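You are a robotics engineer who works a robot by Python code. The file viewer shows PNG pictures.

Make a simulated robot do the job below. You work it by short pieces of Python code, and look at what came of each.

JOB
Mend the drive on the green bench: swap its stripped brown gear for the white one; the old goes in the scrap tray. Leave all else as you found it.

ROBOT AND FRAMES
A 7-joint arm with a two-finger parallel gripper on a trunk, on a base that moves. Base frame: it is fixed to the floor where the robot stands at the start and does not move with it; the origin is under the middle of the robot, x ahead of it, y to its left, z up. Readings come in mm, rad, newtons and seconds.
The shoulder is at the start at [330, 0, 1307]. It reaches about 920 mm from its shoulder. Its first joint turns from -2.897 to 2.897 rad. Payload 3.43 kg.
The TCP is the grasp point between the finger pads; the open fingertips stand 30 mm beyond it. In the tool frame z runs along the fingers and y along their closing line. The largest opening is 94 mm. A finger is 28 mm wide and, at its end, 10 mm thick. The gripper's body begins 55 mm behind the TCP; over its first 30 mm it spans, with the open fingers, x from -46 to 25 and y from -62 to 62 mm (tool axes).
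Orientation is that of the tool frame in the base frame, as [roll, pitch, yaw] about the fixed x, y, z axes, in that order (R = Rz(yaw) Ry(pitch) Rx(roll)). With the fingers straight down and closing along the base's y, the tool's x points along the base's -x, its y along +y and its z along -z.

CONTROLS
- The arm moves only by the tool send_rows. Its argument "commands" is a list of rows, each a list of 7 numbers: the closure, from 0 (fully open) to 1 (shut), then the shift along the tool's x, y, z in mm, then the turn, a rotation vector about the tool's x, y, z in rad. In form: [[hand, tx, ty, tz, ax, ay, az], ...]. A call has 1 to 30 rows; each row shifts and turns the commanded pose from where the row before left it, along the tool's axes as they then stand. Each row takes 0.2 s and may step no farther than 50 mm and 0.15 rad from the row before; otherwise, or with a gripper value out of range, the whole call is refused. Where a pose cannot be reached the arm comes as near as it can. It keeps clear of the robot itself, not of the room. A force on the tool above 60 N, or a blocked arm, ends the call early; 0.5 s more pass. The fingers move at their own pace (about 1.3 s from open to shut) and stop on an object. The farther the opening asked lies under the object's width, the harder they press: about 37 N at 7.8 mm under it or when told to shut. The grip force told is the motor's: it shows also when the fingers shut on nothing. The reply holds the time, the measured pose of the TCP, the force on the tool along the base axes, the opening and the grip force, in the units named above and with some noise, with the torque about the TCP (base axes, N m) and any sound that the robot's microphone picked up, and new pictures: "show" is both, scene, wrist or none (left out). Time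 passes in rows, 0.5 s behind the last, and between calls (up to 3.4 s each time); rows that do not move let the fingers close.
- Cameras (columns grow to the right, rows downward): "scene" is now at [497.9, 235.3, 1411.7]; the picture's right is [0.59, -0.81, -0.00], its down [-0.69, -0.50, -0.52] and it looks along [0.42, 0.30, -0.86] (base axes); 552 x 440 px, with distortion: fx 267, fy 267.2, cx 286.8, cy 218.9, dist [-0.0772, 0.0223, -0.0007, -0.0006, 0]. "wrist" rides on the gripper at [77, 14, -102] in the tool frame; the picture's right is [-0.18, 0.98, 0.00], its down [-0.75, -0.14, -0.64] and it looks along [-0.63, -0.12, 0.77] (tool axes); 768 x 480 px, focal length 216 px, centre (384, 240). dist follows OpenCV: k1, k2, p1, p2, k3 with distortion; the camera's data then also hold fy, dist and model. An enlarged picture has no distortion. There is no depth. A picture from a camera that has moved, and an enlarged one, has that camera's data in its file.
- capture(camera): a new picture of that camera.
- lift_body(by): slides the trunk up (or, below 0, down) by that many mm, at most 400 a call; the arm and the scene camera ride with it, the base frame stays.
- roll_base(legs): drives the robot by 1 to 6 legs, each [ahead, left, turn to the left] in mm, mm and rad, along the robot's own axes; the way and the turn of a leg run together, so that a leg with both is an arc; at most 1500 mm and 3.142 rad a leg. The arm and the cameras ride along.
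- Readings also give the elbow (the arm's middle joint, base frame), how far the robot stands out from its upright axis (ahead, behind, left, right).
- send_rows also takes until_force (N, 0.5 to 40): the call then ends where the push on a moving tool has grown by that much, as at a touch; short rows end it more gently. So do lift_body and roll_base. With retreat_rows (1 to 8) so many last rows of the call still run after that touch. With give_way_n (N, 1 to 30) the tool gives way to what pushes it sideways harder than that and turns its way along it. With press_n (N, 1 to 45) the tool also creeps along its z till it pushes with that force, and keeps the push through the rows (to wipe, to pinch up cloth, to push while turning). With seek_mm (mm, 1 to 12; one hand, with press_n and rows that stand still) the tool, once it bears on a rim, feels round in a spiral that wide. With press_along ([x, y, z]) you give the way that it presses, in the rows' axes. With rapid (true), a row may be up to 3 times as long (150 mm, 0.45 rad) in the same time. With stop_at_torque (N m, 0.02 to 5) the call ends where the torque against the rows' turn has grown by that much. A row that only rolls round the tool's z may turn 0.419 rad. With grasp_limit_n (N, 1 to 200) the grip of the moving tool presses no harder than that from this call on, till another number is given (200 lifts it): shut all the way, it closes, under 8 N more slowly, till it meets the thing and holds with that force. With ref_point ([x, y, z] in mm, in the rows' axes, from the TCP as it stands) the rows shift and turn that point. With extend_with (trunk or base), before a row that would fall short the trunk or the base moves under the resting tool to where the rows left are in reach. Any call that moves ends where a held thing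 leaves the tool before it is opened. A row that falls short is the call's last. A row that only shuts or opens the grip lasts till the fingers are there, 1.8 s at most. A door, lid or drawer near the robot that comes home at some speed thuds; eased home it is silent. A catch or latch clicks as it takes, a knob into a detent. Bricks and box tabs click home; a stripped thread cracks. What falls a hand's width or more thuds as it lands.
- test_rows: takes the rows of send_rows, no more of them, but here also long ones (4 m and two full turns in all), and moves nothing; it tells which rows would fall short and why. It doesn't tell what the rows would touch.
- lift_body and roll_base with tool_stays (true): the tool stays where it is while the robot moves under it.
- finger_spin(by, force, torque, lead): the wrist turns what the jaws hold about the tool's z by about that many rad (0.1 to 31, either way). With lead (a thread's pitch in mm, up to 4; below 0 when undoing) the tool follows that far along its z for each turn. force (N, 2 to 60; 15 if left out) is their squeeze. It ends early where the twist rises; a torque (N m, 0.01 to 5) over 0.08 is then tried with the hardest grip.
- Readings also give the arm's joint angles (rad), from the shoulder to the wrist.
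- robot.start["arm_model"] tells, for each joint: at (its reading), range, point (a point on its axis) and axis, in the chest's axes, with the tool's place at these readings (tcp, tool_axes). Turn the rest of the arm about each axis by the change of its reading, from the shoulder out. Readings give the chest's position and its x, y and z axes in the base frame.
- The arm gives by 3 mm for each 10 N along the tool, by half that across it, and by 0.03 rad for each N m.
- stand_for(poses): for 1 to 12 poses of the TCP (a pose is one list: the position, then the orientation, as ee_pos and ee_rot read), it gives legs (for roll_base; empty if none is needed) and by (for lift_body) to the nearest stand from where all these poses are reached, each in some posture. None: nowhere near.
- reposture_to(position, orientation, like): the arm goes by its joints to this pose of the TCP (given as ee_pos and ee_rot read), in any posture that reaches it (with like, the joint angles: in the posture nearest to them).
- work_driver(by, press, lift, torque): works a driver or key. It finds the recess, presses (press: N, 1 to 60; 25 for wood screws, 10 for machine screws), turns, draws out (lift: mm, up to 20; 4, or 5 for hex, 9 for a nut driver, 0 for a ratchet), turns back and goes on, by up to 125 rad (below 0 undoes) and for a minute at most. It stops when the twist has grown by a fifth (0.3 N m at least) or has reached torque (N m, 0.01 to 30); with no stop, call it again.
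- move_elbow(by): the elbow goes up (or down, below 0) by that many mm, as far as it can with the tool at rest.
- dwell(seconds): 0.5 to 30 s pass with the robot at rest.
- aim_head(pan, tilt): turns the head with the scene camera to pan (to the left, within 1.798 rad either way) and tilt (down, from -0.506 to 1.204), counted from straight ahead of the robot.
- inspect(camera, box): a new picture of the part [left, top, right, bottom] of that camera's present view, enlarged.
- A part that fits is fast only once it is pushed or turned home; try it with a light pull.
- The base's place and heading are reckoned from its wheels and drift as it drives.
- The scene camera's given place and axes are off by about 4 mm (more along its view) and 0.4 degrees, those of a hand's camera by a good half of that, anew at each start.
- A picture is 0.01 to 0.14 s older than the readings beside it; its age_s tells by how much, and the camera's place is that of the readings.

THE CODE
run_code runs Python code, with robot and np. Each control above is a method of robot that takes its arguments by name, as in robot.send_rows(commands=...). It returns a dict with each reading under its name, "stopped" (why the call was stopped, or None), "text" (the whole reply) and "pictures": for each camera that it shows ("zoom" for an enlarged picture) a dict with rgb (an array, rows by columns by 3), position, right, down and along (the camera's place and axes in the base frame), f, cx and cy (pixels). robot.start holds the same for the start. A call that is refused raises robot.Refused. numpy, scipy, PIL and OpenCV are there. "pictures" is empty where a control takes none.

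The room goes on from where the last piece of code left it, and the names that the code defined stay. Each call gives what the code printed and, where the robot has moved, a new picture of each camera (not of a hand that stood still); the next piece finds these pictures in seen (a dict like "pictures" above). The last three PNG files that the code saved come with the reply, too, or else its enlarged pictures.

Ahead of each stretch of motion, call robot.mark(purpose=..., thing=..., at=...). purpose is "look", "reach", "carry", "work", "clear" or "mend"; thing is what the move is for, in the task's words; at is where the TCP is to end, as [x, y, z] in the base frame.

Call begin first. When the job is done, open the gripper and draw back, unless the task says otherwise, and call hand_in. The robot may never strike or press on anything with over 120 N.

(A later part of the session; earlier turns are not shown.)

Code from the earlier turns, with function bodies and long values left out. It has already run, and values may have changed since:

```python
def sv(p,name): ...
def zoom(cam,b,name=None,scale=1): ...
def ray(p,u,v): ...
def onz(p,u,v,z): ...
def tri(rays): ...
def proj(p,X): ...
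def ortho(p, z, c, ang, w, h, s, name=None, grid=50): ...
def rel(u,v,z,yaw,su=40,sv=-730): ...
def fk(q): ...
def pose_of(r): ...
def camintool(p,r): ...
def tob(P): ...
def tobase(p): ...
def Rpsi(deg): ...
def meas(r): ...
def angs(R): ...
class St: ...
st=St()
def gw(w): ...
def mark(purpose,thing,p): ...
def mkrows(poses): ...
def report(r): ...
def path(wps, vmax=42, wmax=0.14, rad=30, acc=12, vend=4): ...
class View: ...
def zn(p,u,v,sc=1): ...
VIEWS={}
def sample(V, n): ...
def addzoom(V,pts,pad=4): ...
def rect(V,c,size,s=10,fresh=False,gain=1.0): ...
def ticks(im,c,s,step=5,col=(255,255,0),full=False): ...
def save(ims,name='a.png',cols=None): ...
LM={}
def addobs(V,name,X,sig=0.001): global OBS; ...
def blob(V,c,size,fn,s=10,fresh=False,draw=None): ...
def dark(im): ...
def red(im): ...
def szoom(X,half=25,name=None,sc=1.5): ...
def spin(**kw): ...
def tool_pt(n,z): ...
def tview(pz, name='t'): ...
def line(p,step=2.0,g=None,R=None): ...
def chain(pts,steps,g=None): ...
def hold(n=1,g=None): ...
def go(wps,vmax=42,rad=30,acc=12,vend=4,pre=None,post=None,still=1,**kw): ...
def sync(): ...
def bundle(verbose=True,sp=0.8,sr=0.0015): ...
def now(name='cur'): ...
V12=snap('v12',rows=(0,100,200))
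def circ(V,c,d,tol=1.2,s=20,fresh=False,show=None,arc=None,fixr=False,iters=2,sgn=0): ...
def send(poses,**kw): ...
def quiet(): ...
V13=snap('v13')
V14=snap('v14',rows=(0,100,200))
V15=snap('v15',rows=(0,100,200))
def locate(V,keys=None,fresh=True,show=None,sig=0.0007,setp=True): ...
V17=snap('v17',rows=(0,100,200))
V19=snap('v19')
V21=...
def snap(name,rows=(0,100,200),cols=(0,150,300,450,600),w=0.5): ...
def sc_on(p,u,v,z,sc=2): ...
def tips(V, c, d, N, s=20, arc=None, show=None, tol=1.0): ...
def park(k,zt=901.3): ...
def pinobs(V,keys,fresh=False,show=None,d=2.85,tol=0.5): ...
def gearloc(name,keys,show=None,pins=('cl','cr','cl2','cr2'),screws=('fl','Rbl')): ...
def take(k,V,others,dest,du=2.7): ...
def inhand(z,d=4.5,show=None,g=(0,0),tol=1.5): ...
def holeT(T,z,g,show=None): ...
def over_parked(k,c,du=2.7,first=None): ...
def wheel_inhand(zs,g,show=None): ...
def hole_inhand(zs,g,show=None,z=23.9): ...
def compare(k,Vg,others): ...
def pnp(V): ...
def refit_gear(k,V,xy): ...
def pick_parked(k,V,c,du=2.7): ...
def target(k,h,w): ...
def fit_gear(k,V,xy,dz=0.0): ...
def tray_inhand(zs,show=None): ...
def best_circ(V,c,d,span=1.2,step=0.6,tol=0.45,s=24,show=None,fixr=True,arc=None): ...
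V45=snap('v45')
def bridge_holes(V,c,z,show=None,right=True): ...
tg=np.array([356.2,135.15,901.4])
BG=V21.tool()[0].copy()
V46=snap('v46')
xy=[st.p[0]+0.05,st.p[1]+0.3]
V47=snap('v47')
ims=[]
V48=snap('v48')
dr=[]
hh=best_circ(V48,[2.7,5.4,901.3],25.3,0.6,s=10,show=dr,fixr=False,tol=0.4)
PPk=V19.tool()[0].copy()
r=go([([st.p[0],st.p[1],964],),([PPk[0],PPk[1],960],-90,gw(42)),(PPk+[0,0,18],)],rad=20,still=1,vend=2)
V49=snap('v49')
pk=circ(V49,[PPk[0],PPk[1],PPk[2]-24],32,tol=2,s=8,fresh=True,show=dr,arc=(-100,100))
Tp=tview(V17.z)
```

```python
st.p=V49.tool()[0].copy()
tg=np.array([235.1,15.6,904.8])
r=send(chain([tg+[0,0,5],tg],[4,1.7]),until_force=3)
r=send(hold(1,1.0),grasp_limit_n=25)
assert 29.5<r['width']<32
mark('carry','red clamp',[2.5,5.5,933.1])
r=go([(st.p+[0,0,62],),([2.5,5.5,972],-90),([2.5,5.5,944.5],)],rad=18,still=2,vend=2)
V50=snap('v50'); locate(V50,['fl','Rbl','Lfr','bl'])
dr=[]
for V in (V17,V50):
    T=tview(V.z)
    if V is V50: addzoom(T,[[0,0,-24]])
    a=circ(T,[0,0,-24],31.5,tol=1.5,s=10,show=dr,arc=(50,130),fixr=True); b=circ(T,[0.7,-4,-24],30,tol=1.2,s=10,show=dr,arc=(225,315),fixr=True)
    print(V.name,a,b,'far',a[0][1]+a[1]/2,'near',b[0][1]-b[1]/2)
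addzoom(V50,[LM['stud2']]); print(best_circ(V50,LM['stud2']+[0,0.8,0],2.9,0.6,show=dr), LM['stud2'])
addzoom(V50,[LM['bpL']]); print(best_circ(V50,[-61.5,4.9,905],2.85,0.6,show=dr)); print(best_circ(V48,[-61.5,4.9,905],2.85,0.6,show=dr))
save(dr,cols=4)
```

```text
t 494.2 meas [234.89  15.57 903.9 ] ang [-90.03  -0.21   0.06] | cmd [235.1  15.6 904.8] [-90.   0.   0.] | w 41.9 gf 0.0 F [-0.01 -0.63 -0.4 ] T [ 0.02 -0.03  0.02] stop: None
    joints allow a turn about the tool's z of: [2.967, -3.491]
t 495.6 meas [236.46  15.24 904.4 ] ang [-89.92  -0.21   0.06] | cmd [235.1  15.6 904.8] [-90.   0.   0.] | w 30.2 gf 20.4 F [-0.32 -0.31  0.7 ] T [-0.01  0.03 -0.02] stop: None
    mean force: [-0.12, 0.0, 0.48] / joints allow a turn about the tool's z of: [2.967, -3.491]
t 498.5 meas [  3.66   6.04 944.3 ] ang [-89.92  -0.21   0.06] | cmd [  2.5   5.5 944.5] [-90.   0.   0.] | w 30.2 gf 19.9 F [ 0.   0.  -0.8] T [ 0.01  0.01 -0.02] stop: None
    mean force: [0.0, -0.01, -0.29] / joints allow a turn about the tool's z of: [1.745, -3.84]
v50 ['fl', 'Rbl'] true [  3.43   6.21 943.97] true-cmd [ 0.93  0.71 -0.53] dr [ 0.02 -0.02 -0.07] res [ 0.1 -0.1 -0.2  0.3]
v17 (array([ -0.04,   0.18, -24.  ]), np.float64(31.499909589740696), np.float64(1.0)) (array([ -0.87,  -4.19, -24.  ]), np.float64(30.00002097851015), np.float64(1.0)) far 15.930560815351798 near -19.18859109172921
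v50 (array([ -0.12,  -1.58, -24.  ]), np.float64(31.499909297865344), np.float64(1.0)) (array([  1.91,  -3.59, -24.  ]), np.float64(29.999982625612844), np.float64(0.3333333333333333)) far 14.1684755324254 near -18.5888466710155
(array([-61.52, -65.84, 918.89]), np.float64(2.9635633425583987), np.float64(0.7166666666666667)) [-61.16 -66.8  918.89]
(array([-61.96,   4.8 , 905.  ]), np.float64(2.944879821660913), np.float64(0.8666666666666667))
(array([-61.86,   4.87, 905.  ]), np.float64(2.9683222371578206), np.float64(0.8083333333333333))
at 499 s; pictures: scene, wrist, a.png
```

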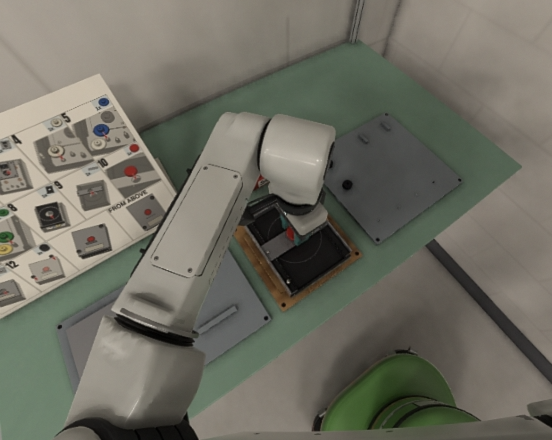

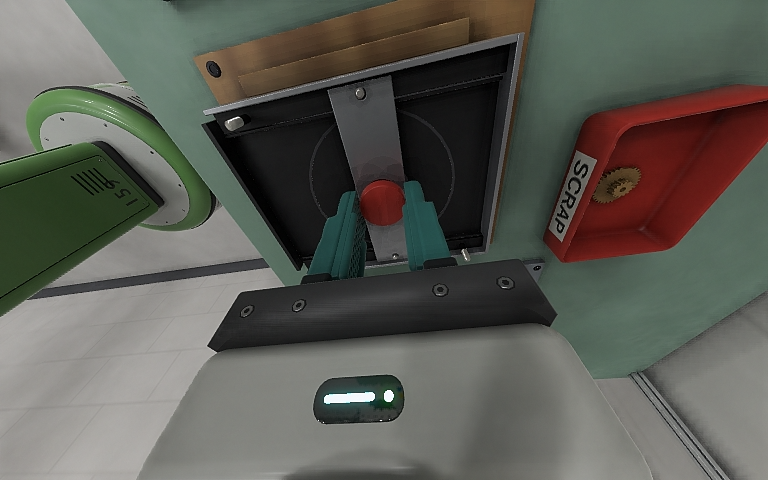

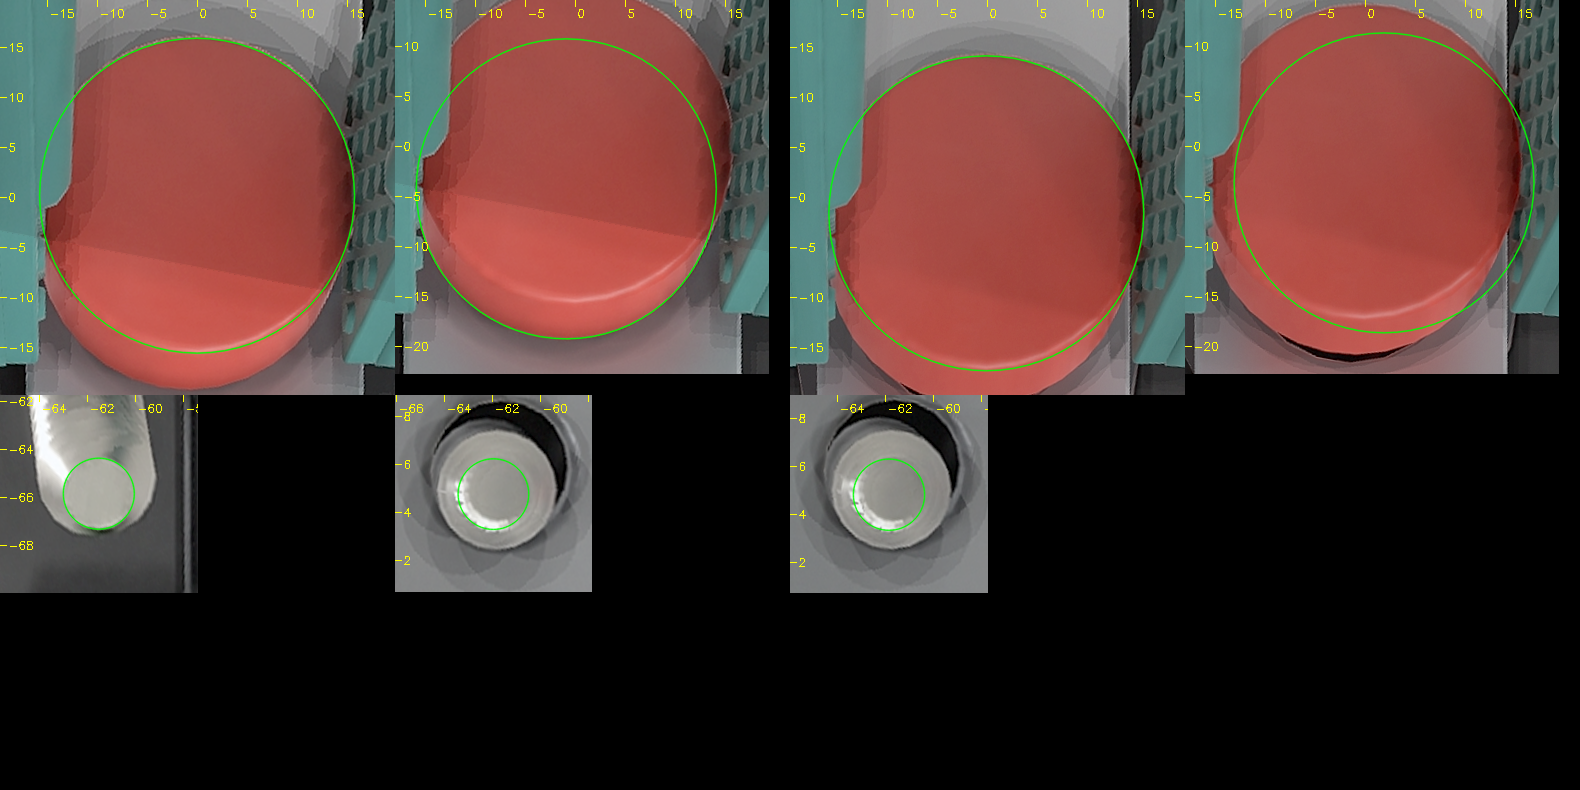

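```python
st.p=V50.tool()[0].copy()
xy=[3.6,5.45]
r=send(chain([[*xy,942],[*xy,936],[*xy,930]],[1.2,0.9,1.2]),until_force=6)
V51=snap('v51'); locate(V51,['fl','Rbl','Lfr','bl'])
save(zoom('wrist',[310,150,460,245])['rgb'],'z1.png')
```

```text
t 502.0 meas [  4.63   5.18 932.8 ] ang [-90.03  -0.21   0.06] | cmd [  3.6    5.45 932.8 ] [-90.   0.   0.] | w 30.2 gf 20.0 F [ 1.11 -0.17  0.9 ] T [ 0.   -0.02  0.02] stop: stopped in row 14: the force on the tool changed by as much as was asked; the commanded pose now lies on the row's line, as far along as the tool got
    joints allow a turn about the tool's z of: [1.92, -4.014] / stopped in row 14: the force on the tool changed by as much as was asked; the commanded pose now lies on the row's line, as far along as the tool got
v51 ['fl', 'Rbl'] true [  4.02   4.65 933.41] true-cmd [ 0.42 -0.8   0.61] dr [-0.    0.   -0.01] res [-0.  -0.  -0.   0.1]
at 502 s; pictures: scene, wrist, z1.png
```

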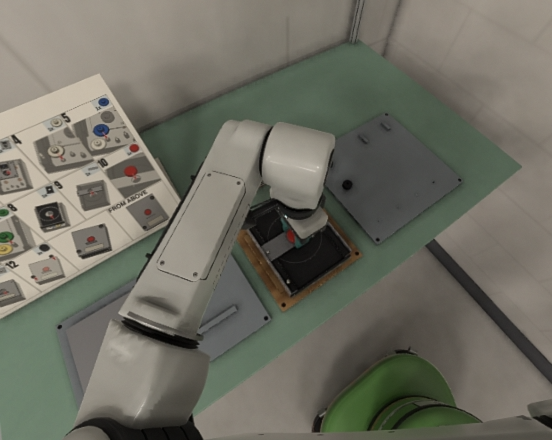

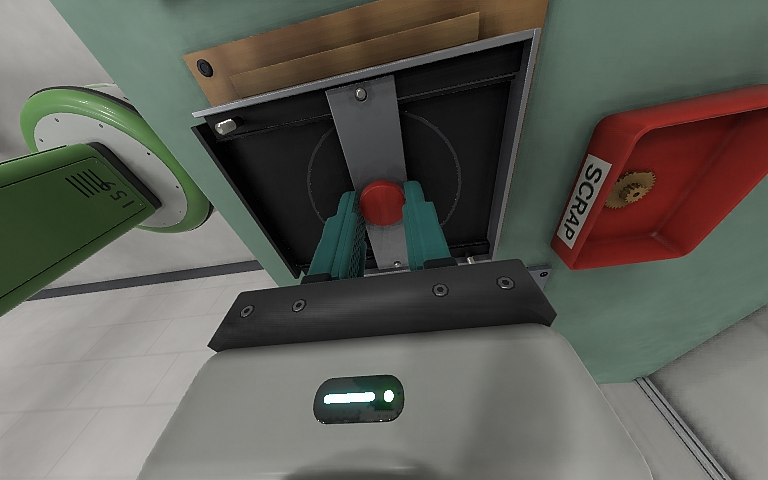

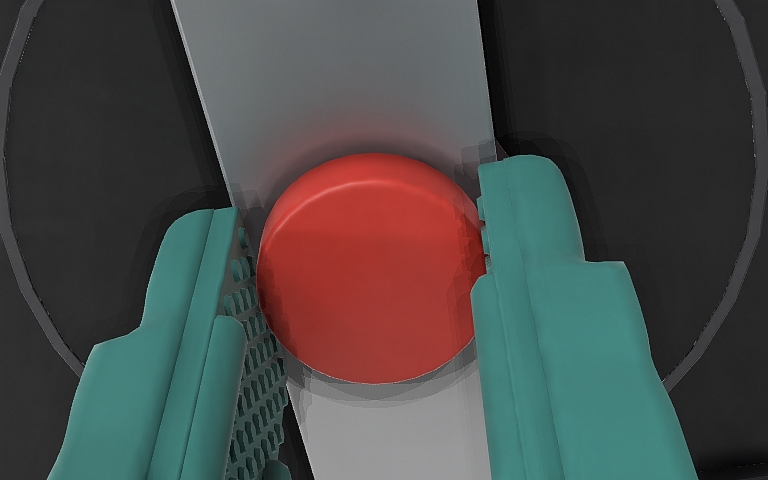

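```python
st.p=V51.tool()[0].copy()
mark('clear','red clamp',[st.p[0],st.p[1],965])
r=send([(st.p+[0,0,0.6],st.R,gw(42))])
V52=snap('v52'); locate(V52,['fl','Rbl'])
LP=V14.tool()[0].copy(); print(LP,V15.tool()[0],V12.tool()[0])
LP=np.array([-380.4,-19.6,913.7])
mark('reach','lid',LP)
r=go([([st.p[0],st.p[1],972],),([LP[0],LP[1],965],-90,gw(16)),(LP+[0,0,20],)],rad=20,still=1,vend=2)
V53=snap('v53')
def lid_holes(V,c,z,show=None,span=1.2):
    a=best_circ(V,[c[0]-64.2,c[1]-42,z],6.4,span,s=16,show=show,fixr=False)
    m=best_circ(V,[c[0]-0.4,c[1]+29.3,z],35.5,span,s=6,show=show,fixr=False,tol=0.8,arc=(-40,200))
    b=best_circ(V,[c[0]+63.7,c[1]+90.8,z],6.4,span,s=16,show=show,fixr=False)
    return a,m,b
for d in ([-64,-42],[64,91],[0,29]): addzoom(V53,[[LP[0]+d[0],LP[1]+d[1],881.5]])
dr=[]; print(lid_holes(V53,LP,881.5,dr)); print(lid_holes(V14,LP,881.5,dr)); save(dr,cols=3)
sz9=szoom([0,5,900],58,'z0.png',2)
```

```text
t 502.7 meas [  4.21   3.95 933.  ] ang [-89.92  -0.21   0.06] | cmd [  4.02   4.65 934.01] [-90.   0.   0.] | w 42.8 gf 0.0 F [ 0.38 -0.45  0.1 ] T [-0.    0.02 -0.02] stop: None
    joints allow a turn about the tool's z of: [1.92, -4.014]
v52 ['fl', 'Rbl'] true [  3.18   4.04 933.83] true-cmd [-0.83 -0.61 -0.19] dr [ 0.01 -0.01 -0.09] res [ 0.  -0.2 -0.2  0.3]
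[-380.17  -19.88  912.25] [-380.2   -19.82  913.88] [  2.96 -25.5  939.6 ]
t 506.0 meas [-381.46  -18.74  934.  ] ang [-90.03   0.15   0.11] | cmd [-380.4  -19.6  933.7] [-90.   0.   0.] | w 15.7 gf 0.0 F [ 1.1  -0.48 -0.3 ] T [-0.02 -0.02  0.  ] stop: None
    joints allow a turn about the tool's z of: [1.047, -5.236]
((array([-444.32,  -60.27,  881.5 ]), np.float64(6.537679877237877), np.float64(0.5333333333333333)), (array([-380.6 ,   10.94,  881.5 ]), np.float64(34.86074029214151), np.float64(0.9583333333333334)), (array([-317.54,   70.88,  881.5 ]), np.float64(6.443658559926803), np.float64(0.625)))
((array([-444.84,  -61.36,  881.5 ]), np.float64(6.621741395992925), np.float64(0.975)), (array([-382.48,    8.97,  881.5 ]), np.float64(34.43389992701197), np.float64(0.9416666666666667)), (array([-318.75,   69.61,  881.5 ]), np.float64(6.159955430309809), np.float64(0.8666666666666667)))
at 506 s; pictures: scene, wrist, a.png, z0.png
```

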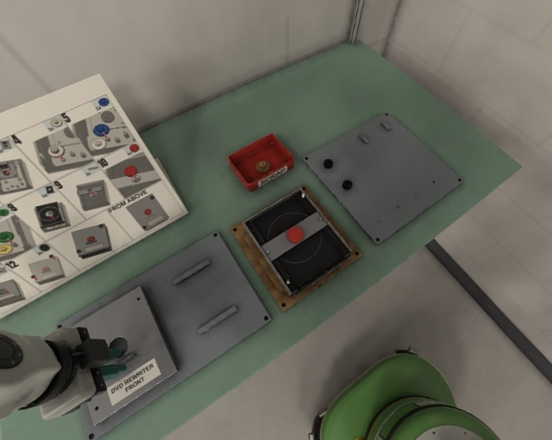

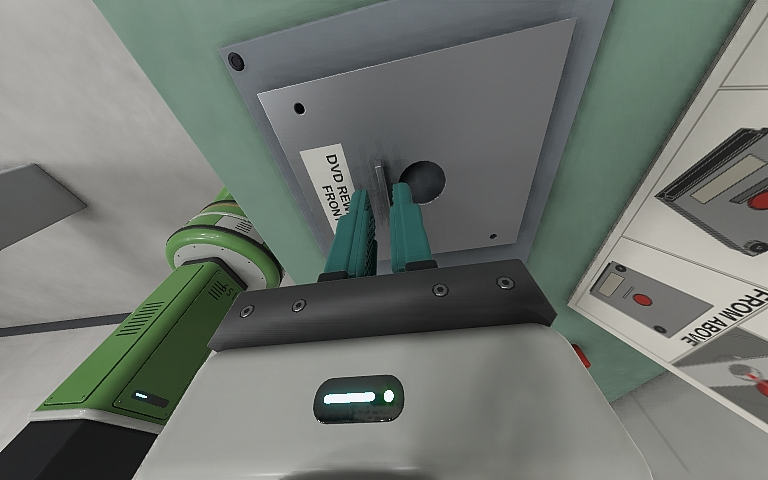

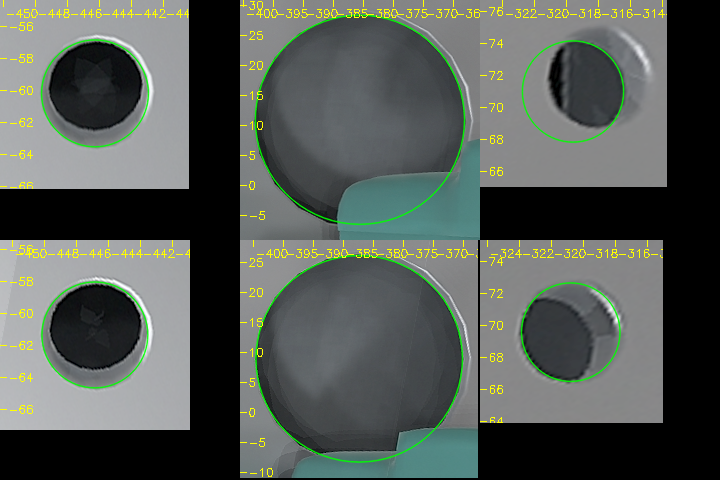

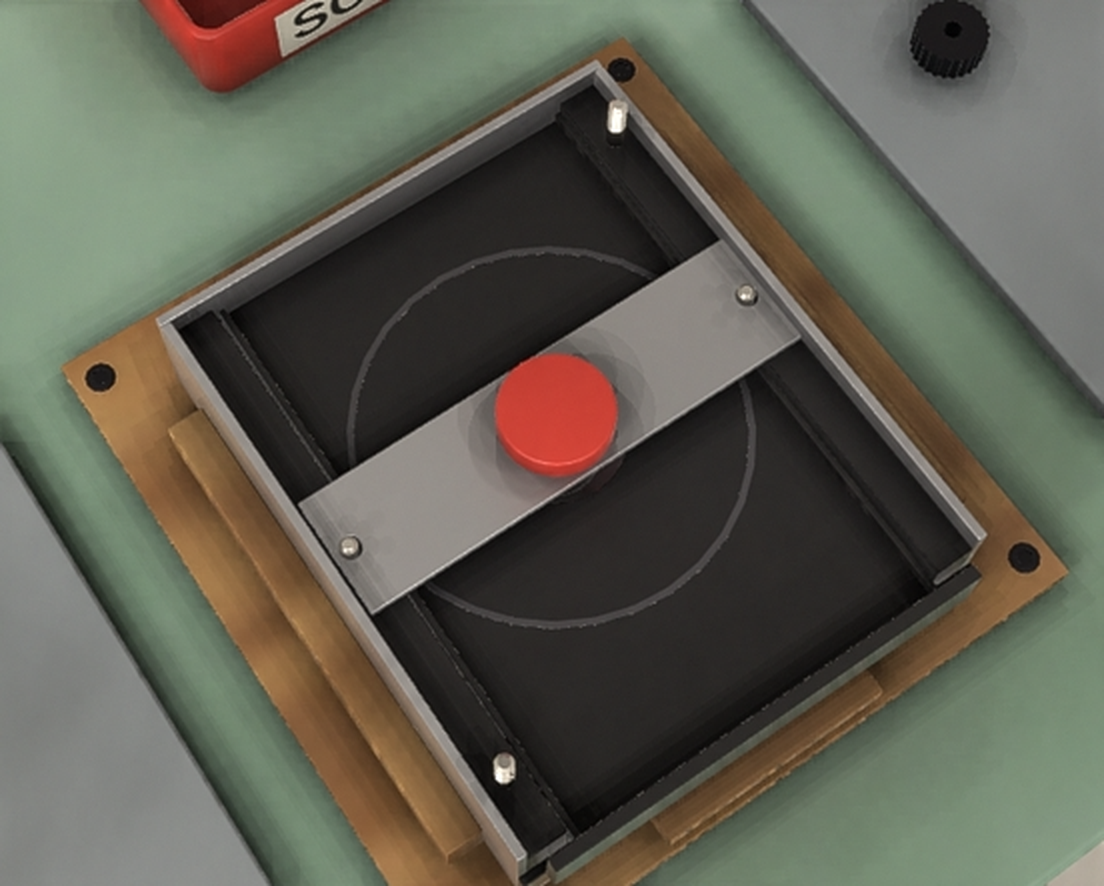

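```python
st.p=V53.tool()[0].copy()
tg=np.array([-379.8,-18.8,913.6])
r=send(chain([tg+[0,0,5],tg],[4,1.5],gw(14)),until_force=3)
if r['stopped']: r=send([(st.p+[0,0,1.2],st.R,st.g)])
r=send(hold(1,1.0),grasp_limit_n=200)
assert 2.7<r['width']<4.2
LG=V12.tool()[0].copy()+[0,0.9,0]
mark('carry','lid',LG)
r=go([(st.p+[0,0,68],),([LG[0],LG[1],985],-89.9),([LG[0],LG[1],959],)],rad=18,vmax=38,still=2,vend=2)
V54=snap('v54'); locate(V54,['fl','Rbl','Lfr','bl'])
ims=[]
for V in (V12,V13,V54):
    T=tview(V.z)
    for c in ([41.5,-64,-32],[-91.3,63.7,-32],[-30,0,-32]):
        if V is V54: addzoom(T,[c])
        ims.append(ticks(rect(T,c,16 if c[0]!=-30 else 48,24 if c[0]!=-30 else 8,gain=1.5),c,24 if c[0]!=-30 else 8,2 if c[0]!=-30 else 5))
save(ims,cols=3); print(angs(V12.tool()[1]),angs(V13.tool()[1]),angs(V54.tool()[1]))
```

```text
t 508.1 meas [-379.69  -18.82  913.1 ] ang [-90.03   0.15  -0.  ] | cmd [-379.8  -18.8  913.6] [-90.   0.   0.] | w 13.6 gf 0.1 F [-0.66 -0.09  0.7 ] T [-0.03  0.04 -0.01] stop: None
    joints allow a turn about the tool's z of: [1.047, -5.411]
t 509.1 meas [-380.42  -19.73  913.7 ] ang [-90.03   0.15  -0.  ] | cmd [-379.8  -18.8  913.6] [-90.   0.   0.] | w 3.5 gf 37.3 F [ 0.09 -0.35  0.6 ] T [ 0.   -0.02  0.01] stop: None
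    mean force: [-0.08, -0.06, 0.11] / joints allow a turn about the tool's z of: [1.047, -5.411]
t 512.8 meas [  1.96 -24.78 957.  ] ang [-90.03   0.15  -0.  ] | cmd [  2.96 -24.6  959.  ] [-89.9   0.    0. ] | w 3.5 gf 37.3 F [ 0.45  0.38 -1.2 ] T [-0.07 -0.05  0.03] stop: None
    mean force: [-0.28, 0.1, -1.8] / joints allow a turn about the tool's z of: [1.571, -3.84]
v54 ['fl', 'Rbl'] true [  2.33 -25.19 957.81] true-cmd [-0.63 -0.59 -1.19] dr [-0.01  0.   -0.01] res [-0.  -0.  -0.1  0. ]
[-89.82   0.12   0.06] [-89.8   -0.03   0.06] [-90.04   0.14   0.  ]
at 513 s; pictures: scene, wrist, a.png
```

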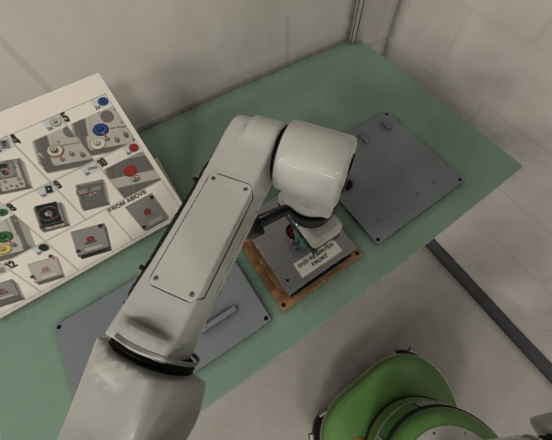

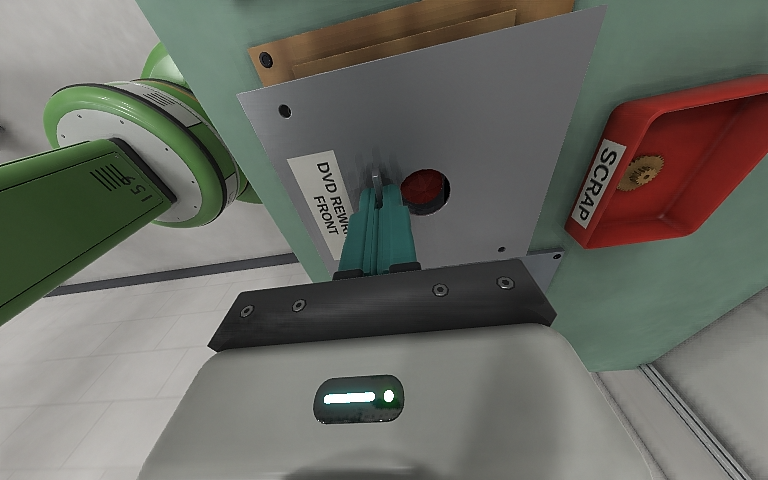

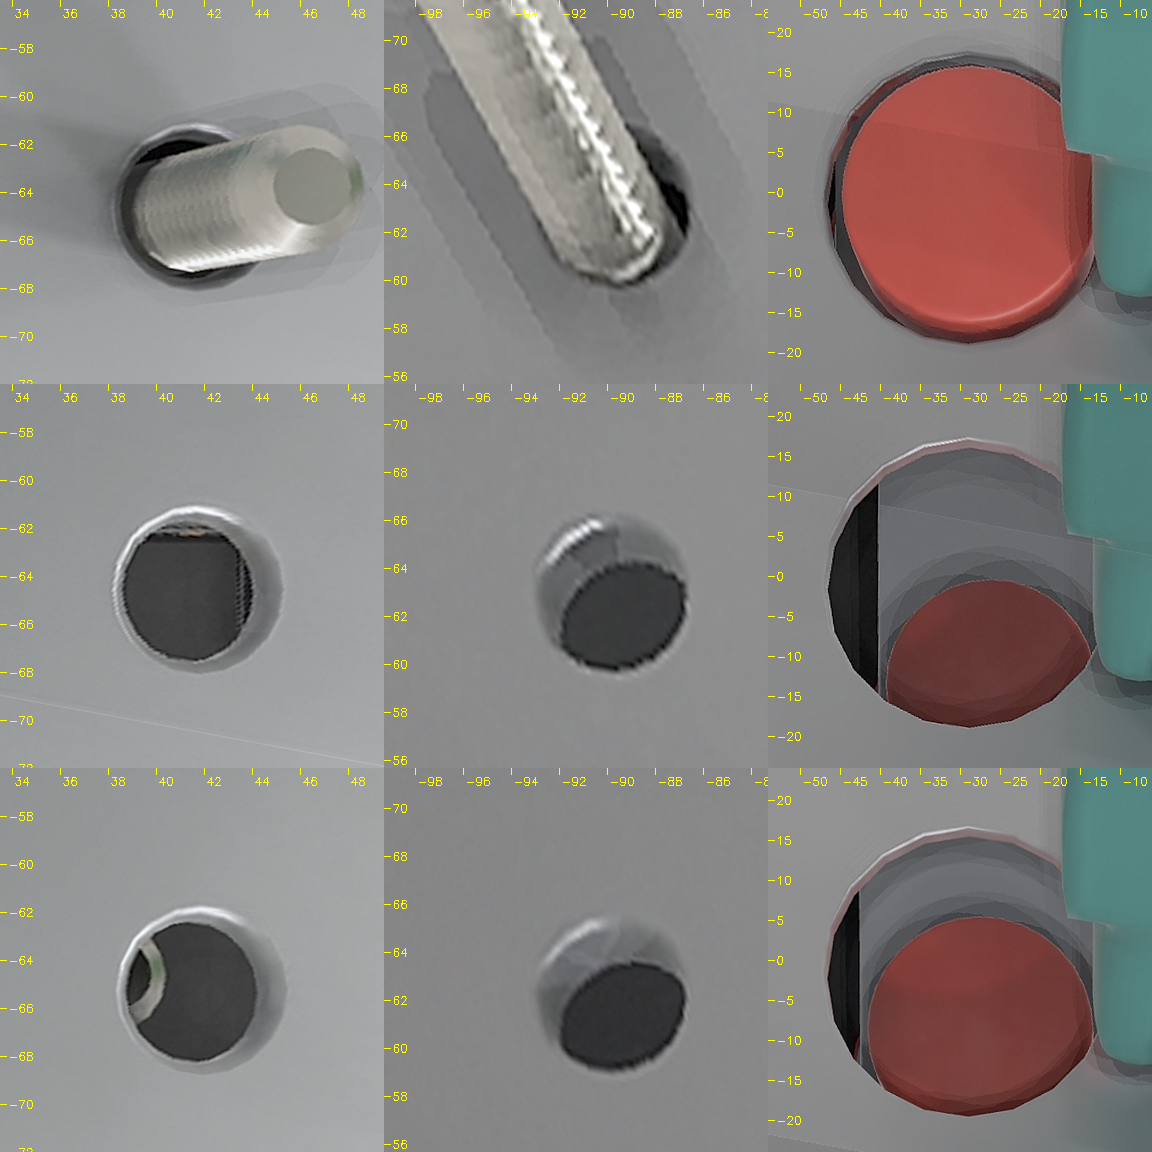

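```python
st.p=V54.tool()[0].copy()
xy=[st.p[0]+1.15,st.p[1]+1.2]
ps=chain([[*xy,955],[*xy,947],[*xy,936]],[1.0,0.9,1.4]); Rl=Rpsi(-89.65)
ps=[(p,Rl,g) for p,R,g in ps]
r=send(ps,until_force=6)
V55=snap('v55'); locate(V55,['fl','Rbl','Lfr','bl'])
ims=[]
for V in (V12,V55):
    T=tview(V.z)
    for c in ([41.5,-64,-32],[-91.3,63.7,-32],[-30,0,-32]):
        if V is V55: addzoom(T,[c])
        ims.append(ticks(rect(T,c,24 if c[0]!=-30 else 48,16 if c[0]!=-30 else 8,gain=1.5),c,16 if c[0]!=-30 else 8,2 if c[0]!=-30 else 5))
save(ims,cols=3)
```

```text
t 517.6 meas [  4.62 -24.42 941.  ] ang [-89.63  -0.15   0.34] | cmd [  3.48 -23.99 941.  ] [-89.65   0.     0.  ] | w 3.5 gf 37.0 F [-0.1  -0.28 -1.4 ] T [-0.02  0.01 -0.01] stop: stopped in row 21: the force on the tool changed by as much as was asked; the commanded pose now lies on the row's line, as far along as the tool got
    joints allow a turn about the tool's z of: [1.571, -3.84] / stopped in row 21: the force on the tool changed by as much as was asked; the commanded pose now lies on the row's line, as far along as the tool got
v55 ['fl', 'Rbl'] true [  4.6  -24.37 940.85] true-cmd [ 1.12 -0.38 -0.15] dr [-0.   -0.    0.01] res [-0.   0.1  0.  -0. ]
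at 518 s; pictures: scene, wrist, a.png
```

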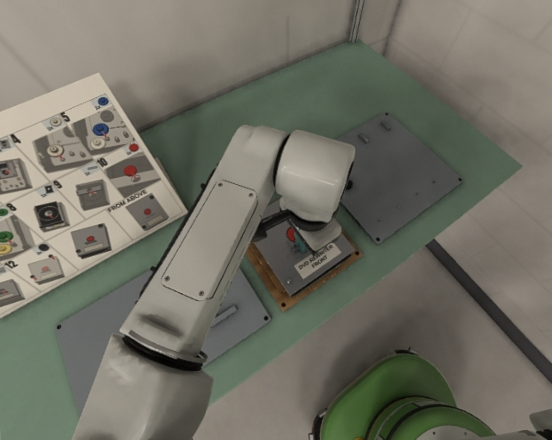

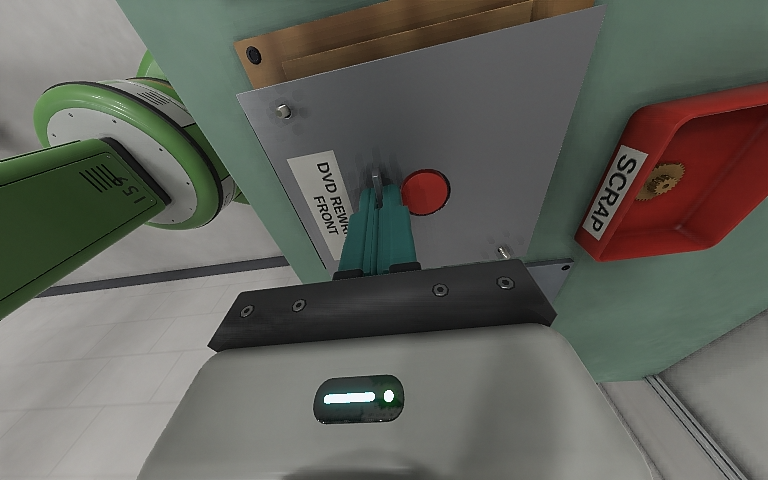

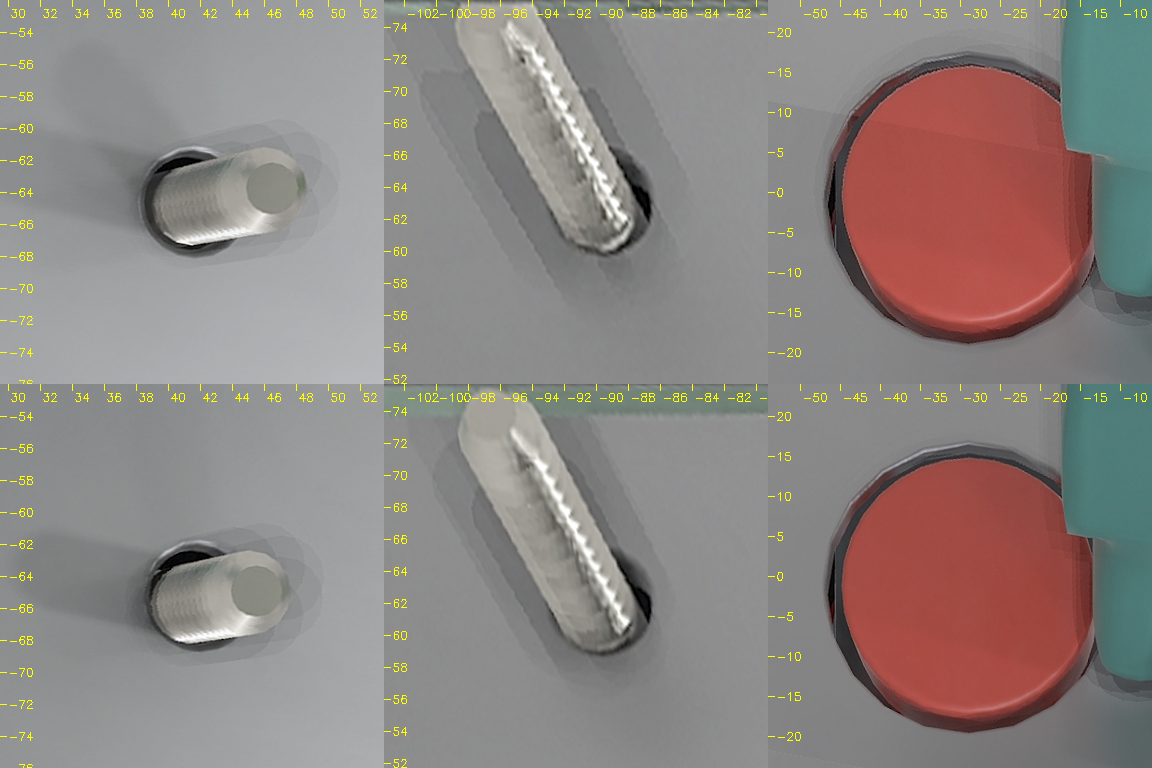

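```python
st.p=V55.tool()[0].copy()
q=st.p+[-0.4,0,-2.2]
r=send(line(q,0.8)+[(q,st.R,st.g)]*2)
V56=snap('v56'); locate(V56,['fl','Rbl','Lfr','bl'])
ims=[]
for V in (V12,V56):
    T=tview(V.z)
    for c in ([43,-64,-32],[-94,68,-32],[-30,0,-32]):
        if V is V56: addzoom(T,[c])
        ims.append(ticks(rect(T,c,24 if c[0]!=-30 else 48,16 if c[0]!=-30 else 8,gain=1.5),c,16 if c[0]!=-30 else 8,2 if c[0]!=-30 else 5))
save(ims,cols=3)
```

```text
t 518.6 meas [  4.12 -23.72 939.  ] ang [-89.69  -0.03  -0.  ] | cmd [  4.2  -24.37 938.65] [-89.65   0.     0.  ] | w 3.5 gf 37.4 F [-0.51 -0.88 -0.6 ] T [ 0.02 -0.15 -0.05] stop: None
    mean force: [-0.31, -0.5, -0.32] / joints allow a turn about the tool's z of: [1.571, -3.84]
v56 ['fl', 'Rbl'] true [  4.42 -23.93 939.57] true-cmd [0.22 0.44 0.92] dr [ 0.01 -0.    0.02] res [-0.   0.1  0.1 -0. ]
at 519 s; pictures: scene, wrist, a.png
```

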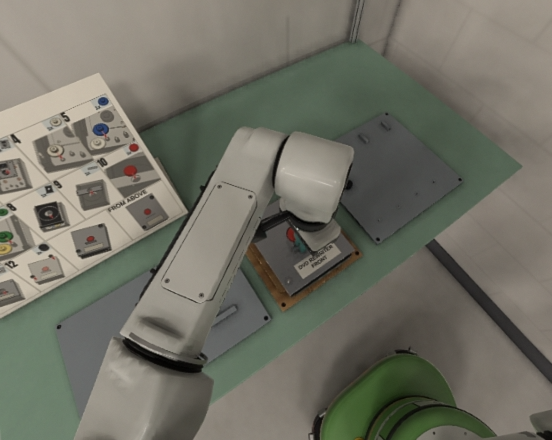

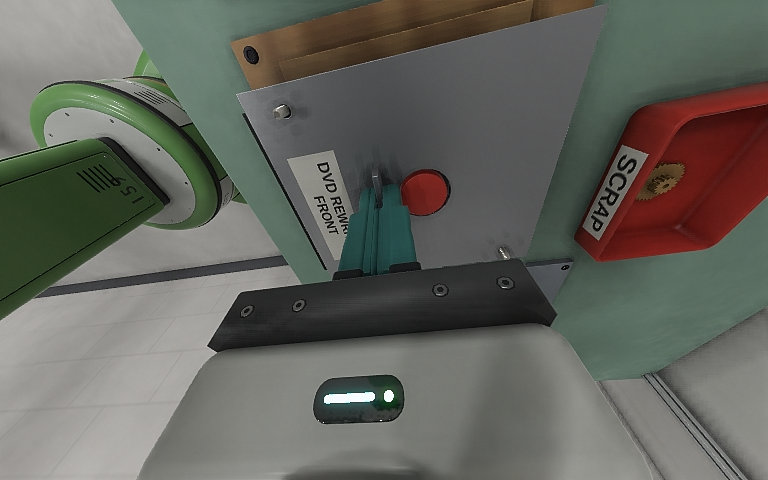

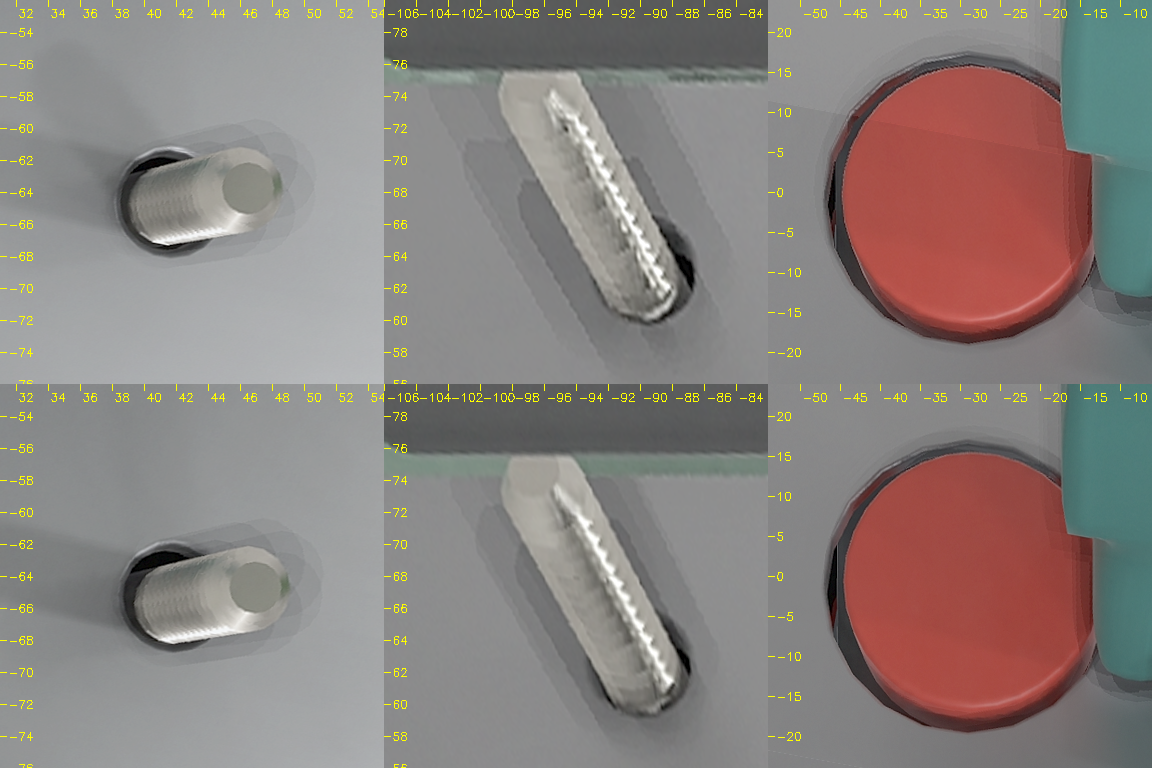

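```python
st.p=V56.tool()[0].copy()
mark('clear','lid',[st.p[0],st.p[1],965])
r=send([(st.p+[0,0,0.3],st.R,gw(15))])
V57=snap('v57'); locate(V57,['fl','Rbl']); addzoom(V57,[LM['stud2']])
S2n=best_circ(V57,LM['stud2']+[-0.2,1.0,0],2.9,0.6); print('stud2',S2n)
Vb=VIEWS['over_blue']; n2=Vb.onz([(469-384)/215.8,(172-240)/215.8],881); n1=V19.onz([(585.5-384)/215.8,(73-240)/215.8],881); print(n2,n1)
dr=[]; n2=best_circ(V19,[180.3,48.3,881],5.7,1.2,s=16,show=dr); n1=best_circ(V19,[180.3,119.5,881],5.7,1.2,s=16,show=dr); print(n2,n1)
tg=np.array([n2[0][0],n2[0][1],900.6])
mark('reach','front nut of the lid',tg)
r=go([([st.p[0],st.p[1],970],),([tg[0],tg[1],962],0,gw(33)),(tg+[0,0,22],)],rad=20,still=1,vend=2)
V58=snap('v58'); locate(V58,['br','Rbl','Rbr','fr','Rfl'])
addzoom(V58,[n2[0]]); nb=best_circ(V58,n2[0],5.7,1.8,s=16,show=dr); print(nb); dr.append(ticks(rect(V58,n2[0],30,10,gain=1.8),n2[0],10)); save(dr)
```

```text
t 519.4 meas [  5.47 -24.72 940.5 ] ang [-89.69  -0.03  -0.  ] | cmd [  4.42 -23.93 939.87] [-89.65   0.     0.  ] | w 15.1 gf 0.1 F [0.38 0.19 2.1 ] T [-0.03  0.01  0.  ] stop: None
    joints allow a turn about the tool's z of: [1.571, -3.84]
v57 ['fl', 'Rbl'] true [  3.72 -24.97 939.71] true-cmd [-0.69 -1.04 -0.16] dr [-0.02  0.02  0.05] res [-0.1  0.1  0.1 -0.3]
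stud2 (array([-61.05, -65.7 , 918.89]), np.float64(2.9288808590467075), np.float64(0.9166666666666666))
[177.64  46.67 881.  ] [180.48 120.82 881.  ]
(array([180.28,  48.63, 881.  ]), np.float64(5.947310549228953), np.float64(0.8666666666666667)) (array([180.45, 120.88, 881.  ]), np.float64(5.792059138520375), np.float64(1.0))
t 523.3 meas [180.45  46.41 920.3 ] ang [-0.12  0.11 -0.03] | cmd [180.28  48.63 922.6 ] [0. 0. 0.] | w 33.3 gf 0.1 F [-1.17  0.3  -0.2 ] T [-0.01 -0.04  0.  ] stop: None
    joints allow a turn about the tool's z of: [4.363, -2.094]
v58 ['br', 'Rbr'] true [180.04  47.13 920.73] true-cmd [-0.24 -1.5  -1.87] dr [ 0.   -0.03  0.05] res [-0.1 -0.3  0.1  0.3]
(array([179.44,  47.89, 881.  ]), np.float64(5.698013258661404), np.float64(0.9166666666666666))
at 523 s; pictures: scene, wrist, a.png
```

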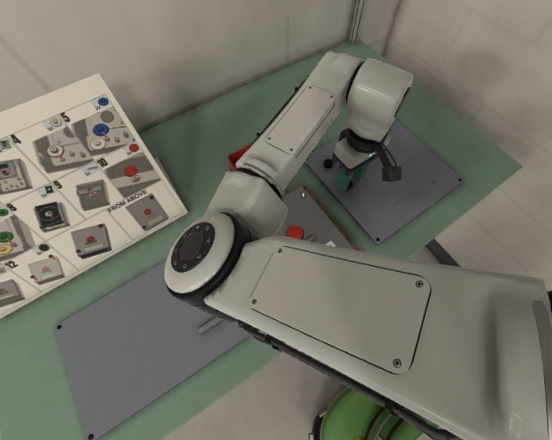

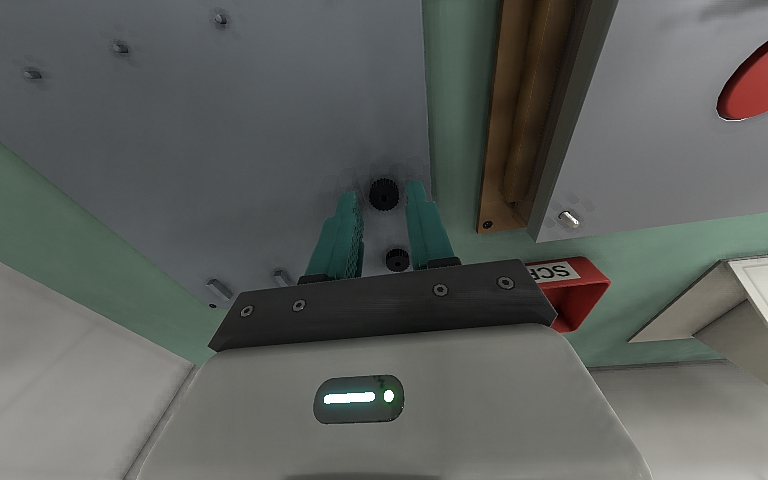

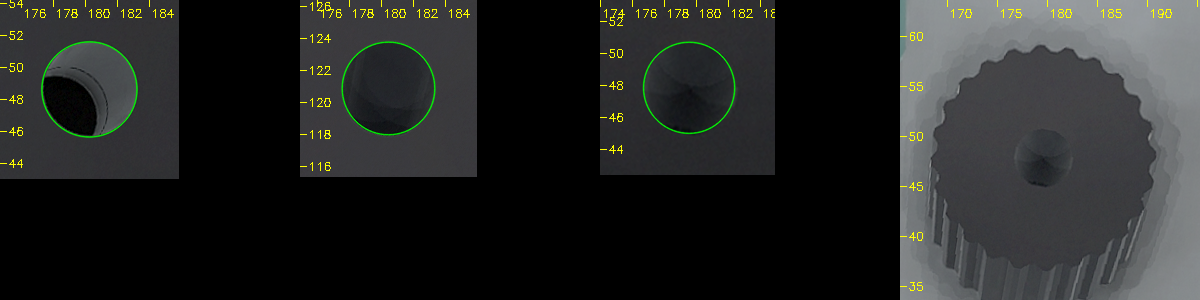

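```python
def nut_pick(V,c):
    st.p=V.tool()[0].copy()
    tg=np.array([c[0],c[1],900.8])
    r=send(chain([tg+[0,0,5],tg],[4.5,1.7]),until_force=3)
    if r['stopped']: r=send([(st.p+[0,0,1.8],st.R,st.g)])
    r=send(hold(1,1.0),grasp_limit_n=18)
    assert 19.5<r['width']<22.5
def nut_inhand(show):
    pz=zoom('wrist',[322,165,446,243]); T=tview(pz)
    b=best_circ(T,[0,0,-20],5.7,1.8,s=16,show=show); show.append(ticks(rect(T,[0,0,-20],32,12,gain=2),[0,0,-20],12,2)); return b,T
nut_pick(V58,nb[0])
SF=np.array([-61.25,-65.8,918.9])
mark('carry','front nut of the lid',[SF[0],SF[1],946])
r=go([(st.p+[0,0,72],st.R),([SF[0],SF[1],985],100),([SF[0],SF[1],975],)],rad=20,still=2,vend=2)
print(r['joint angles'],tob(r['elbow']))
V59=snap('v59'); locate(V59,['Lbr','Lfr','fl','bl','fr','br'])
dr=[]; nh,Tn=nut_inhand(dr); print('in hand',nh)
addzoom(V59,[SF]); sb=best_circ(V59,SF,2.9,1.2,show=dr); print('stud',sb); dr.append(ticks(rect(V59,SF,24,16),SF,16,2)); save(dr)
```

```text
t 525.2 meas [178.84  49.4  903.2 ] ang [-0.12  0.11 -0.03] | cmd [179.44  47.89 900.8 ] [0. 0. 0.] | w 33.3 gf 0.1 F [0.01 0.63 0.2 ] T [-0.02  0.03  0.  ] stop: None
    joints allow a turn about the tool's z of: [4.363, -2.094]
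t 526.4 meas [179.31  49.56 903.1 ] ang [-0.12 -0.   -0.03] | cmd [179.44  47.89 900.8 ] [0. 0. 0.] | w 21.1 gf 17.8 F [-0.31  0.32  0.1 ] T [-0.03  0.01  0.  ] stop: None
    mean force: [0.21, 0.14, -0.15] / joints allow a turn about the tool's z of: [4.363, -2.094]
t 530.7 meas [-59.72 -64.92 975.7 ] ang [99.97 -0.05  0.11] | cmd [-61.25 -65.8  975.  ] [100.   0.   0.] | w 21.1 gf 17.2 F [ 0.28 -0.1  -0.5 ] T [-0.01  0.01  0.  ] stop: None
    mean force: [0.26, 0.14, -0.19] / joints allow a turn about the tool's z of: [1.571, -0.698]
[-1.585, 1.168, 1.777, 2.318, -1.138, -1.702, -2.482] [-303.44 -289.13 1154.7 ]
skip Lfr (array([-129.06,  -90.82,  867.52]), np.float64(7.978020747724552), np.float64(0.525))
v59 ['Lbr'] true [-60.71 -64.39 977.3 ] true-cmd [0.54 1.41 2.3 ] dr [ 0.02  0.01 -0.  ] res [-0.1  0.1]
in hand (array([ -0.08,  -1.25, -20.  ]), np.float64(5.816100138403527), np.float64(0.9833333333333333))
stud (array([-60.94, -65.99, 918.9 ]), np.float64(2.939598953047521), np.float64(0.8666666666666667))
at 531 s; pictures: scene, wrist, a.png
```

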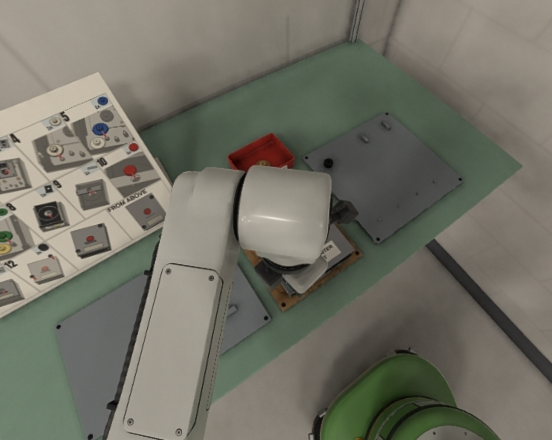

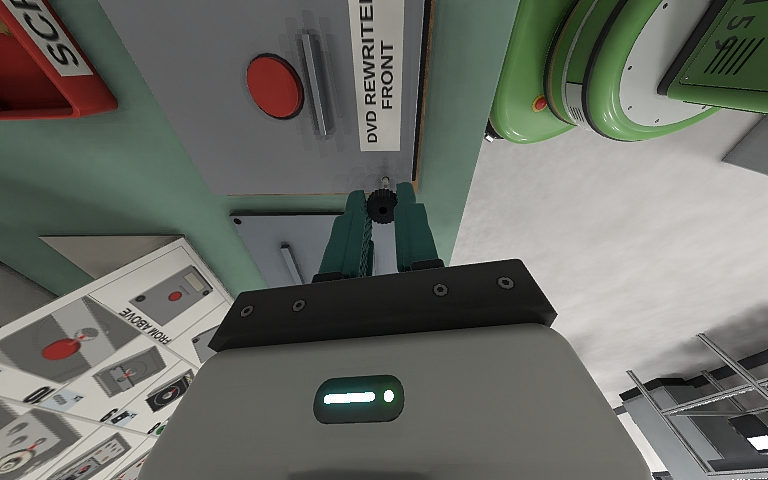

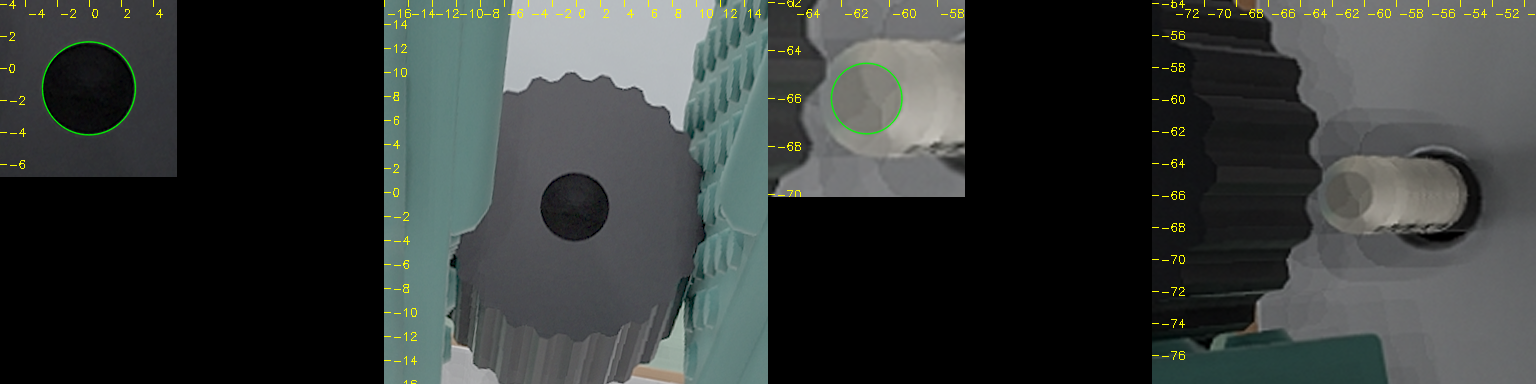

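```python
st.p=V59.tool()[0].copy()
xy=[-61.95,-66.1]
r=send(chain([[*xy,957],[*xy,950],[*xy,942]],[4.5,0.9,1.0]),until_force=5)
V60=snap('v60',rows=(0,100,200)); locate(V60,['Lbr','Lfr'])
dr=[]; nh,Tn=nut_inhand(dr); print(nh); save(dr)
```

```text
t 535.1 meas [-62.63 -64.77 945.3 ] ang [99.86 -0.05  0.11] | cmd [-61.95 -66.1  945.3 ] [100.   0.   0.] | w 21.1 gf 17.3 F [ 1.89 -0.97  1.5 ] T [-0.01 -0.05 -0.02] stop: stopped in row 20: the force on the tool changed by as much as was asked; the commanded pose now lies on the row's line, as far along as the tool got
    joints allow a turn about the tool's z of: [1.571, -0.873] / stopped in row 20: the force on the tool changed by as much as was asked; the commanded pose now lies on the row's line, as far along as the tool got
v60 ['Lbr'] true [-62.89 -65.86 945.33] true-cmd [-0.94  0.24  0.03] dr [-0.    0.    0.01] res [0.1 0.1]
(array([ -0.1,  -1.3, -20. ]), np.float64(5.7008537464396465), np.float64(1.0))
at 535 s; pictures: scene, wrist, a.png
```

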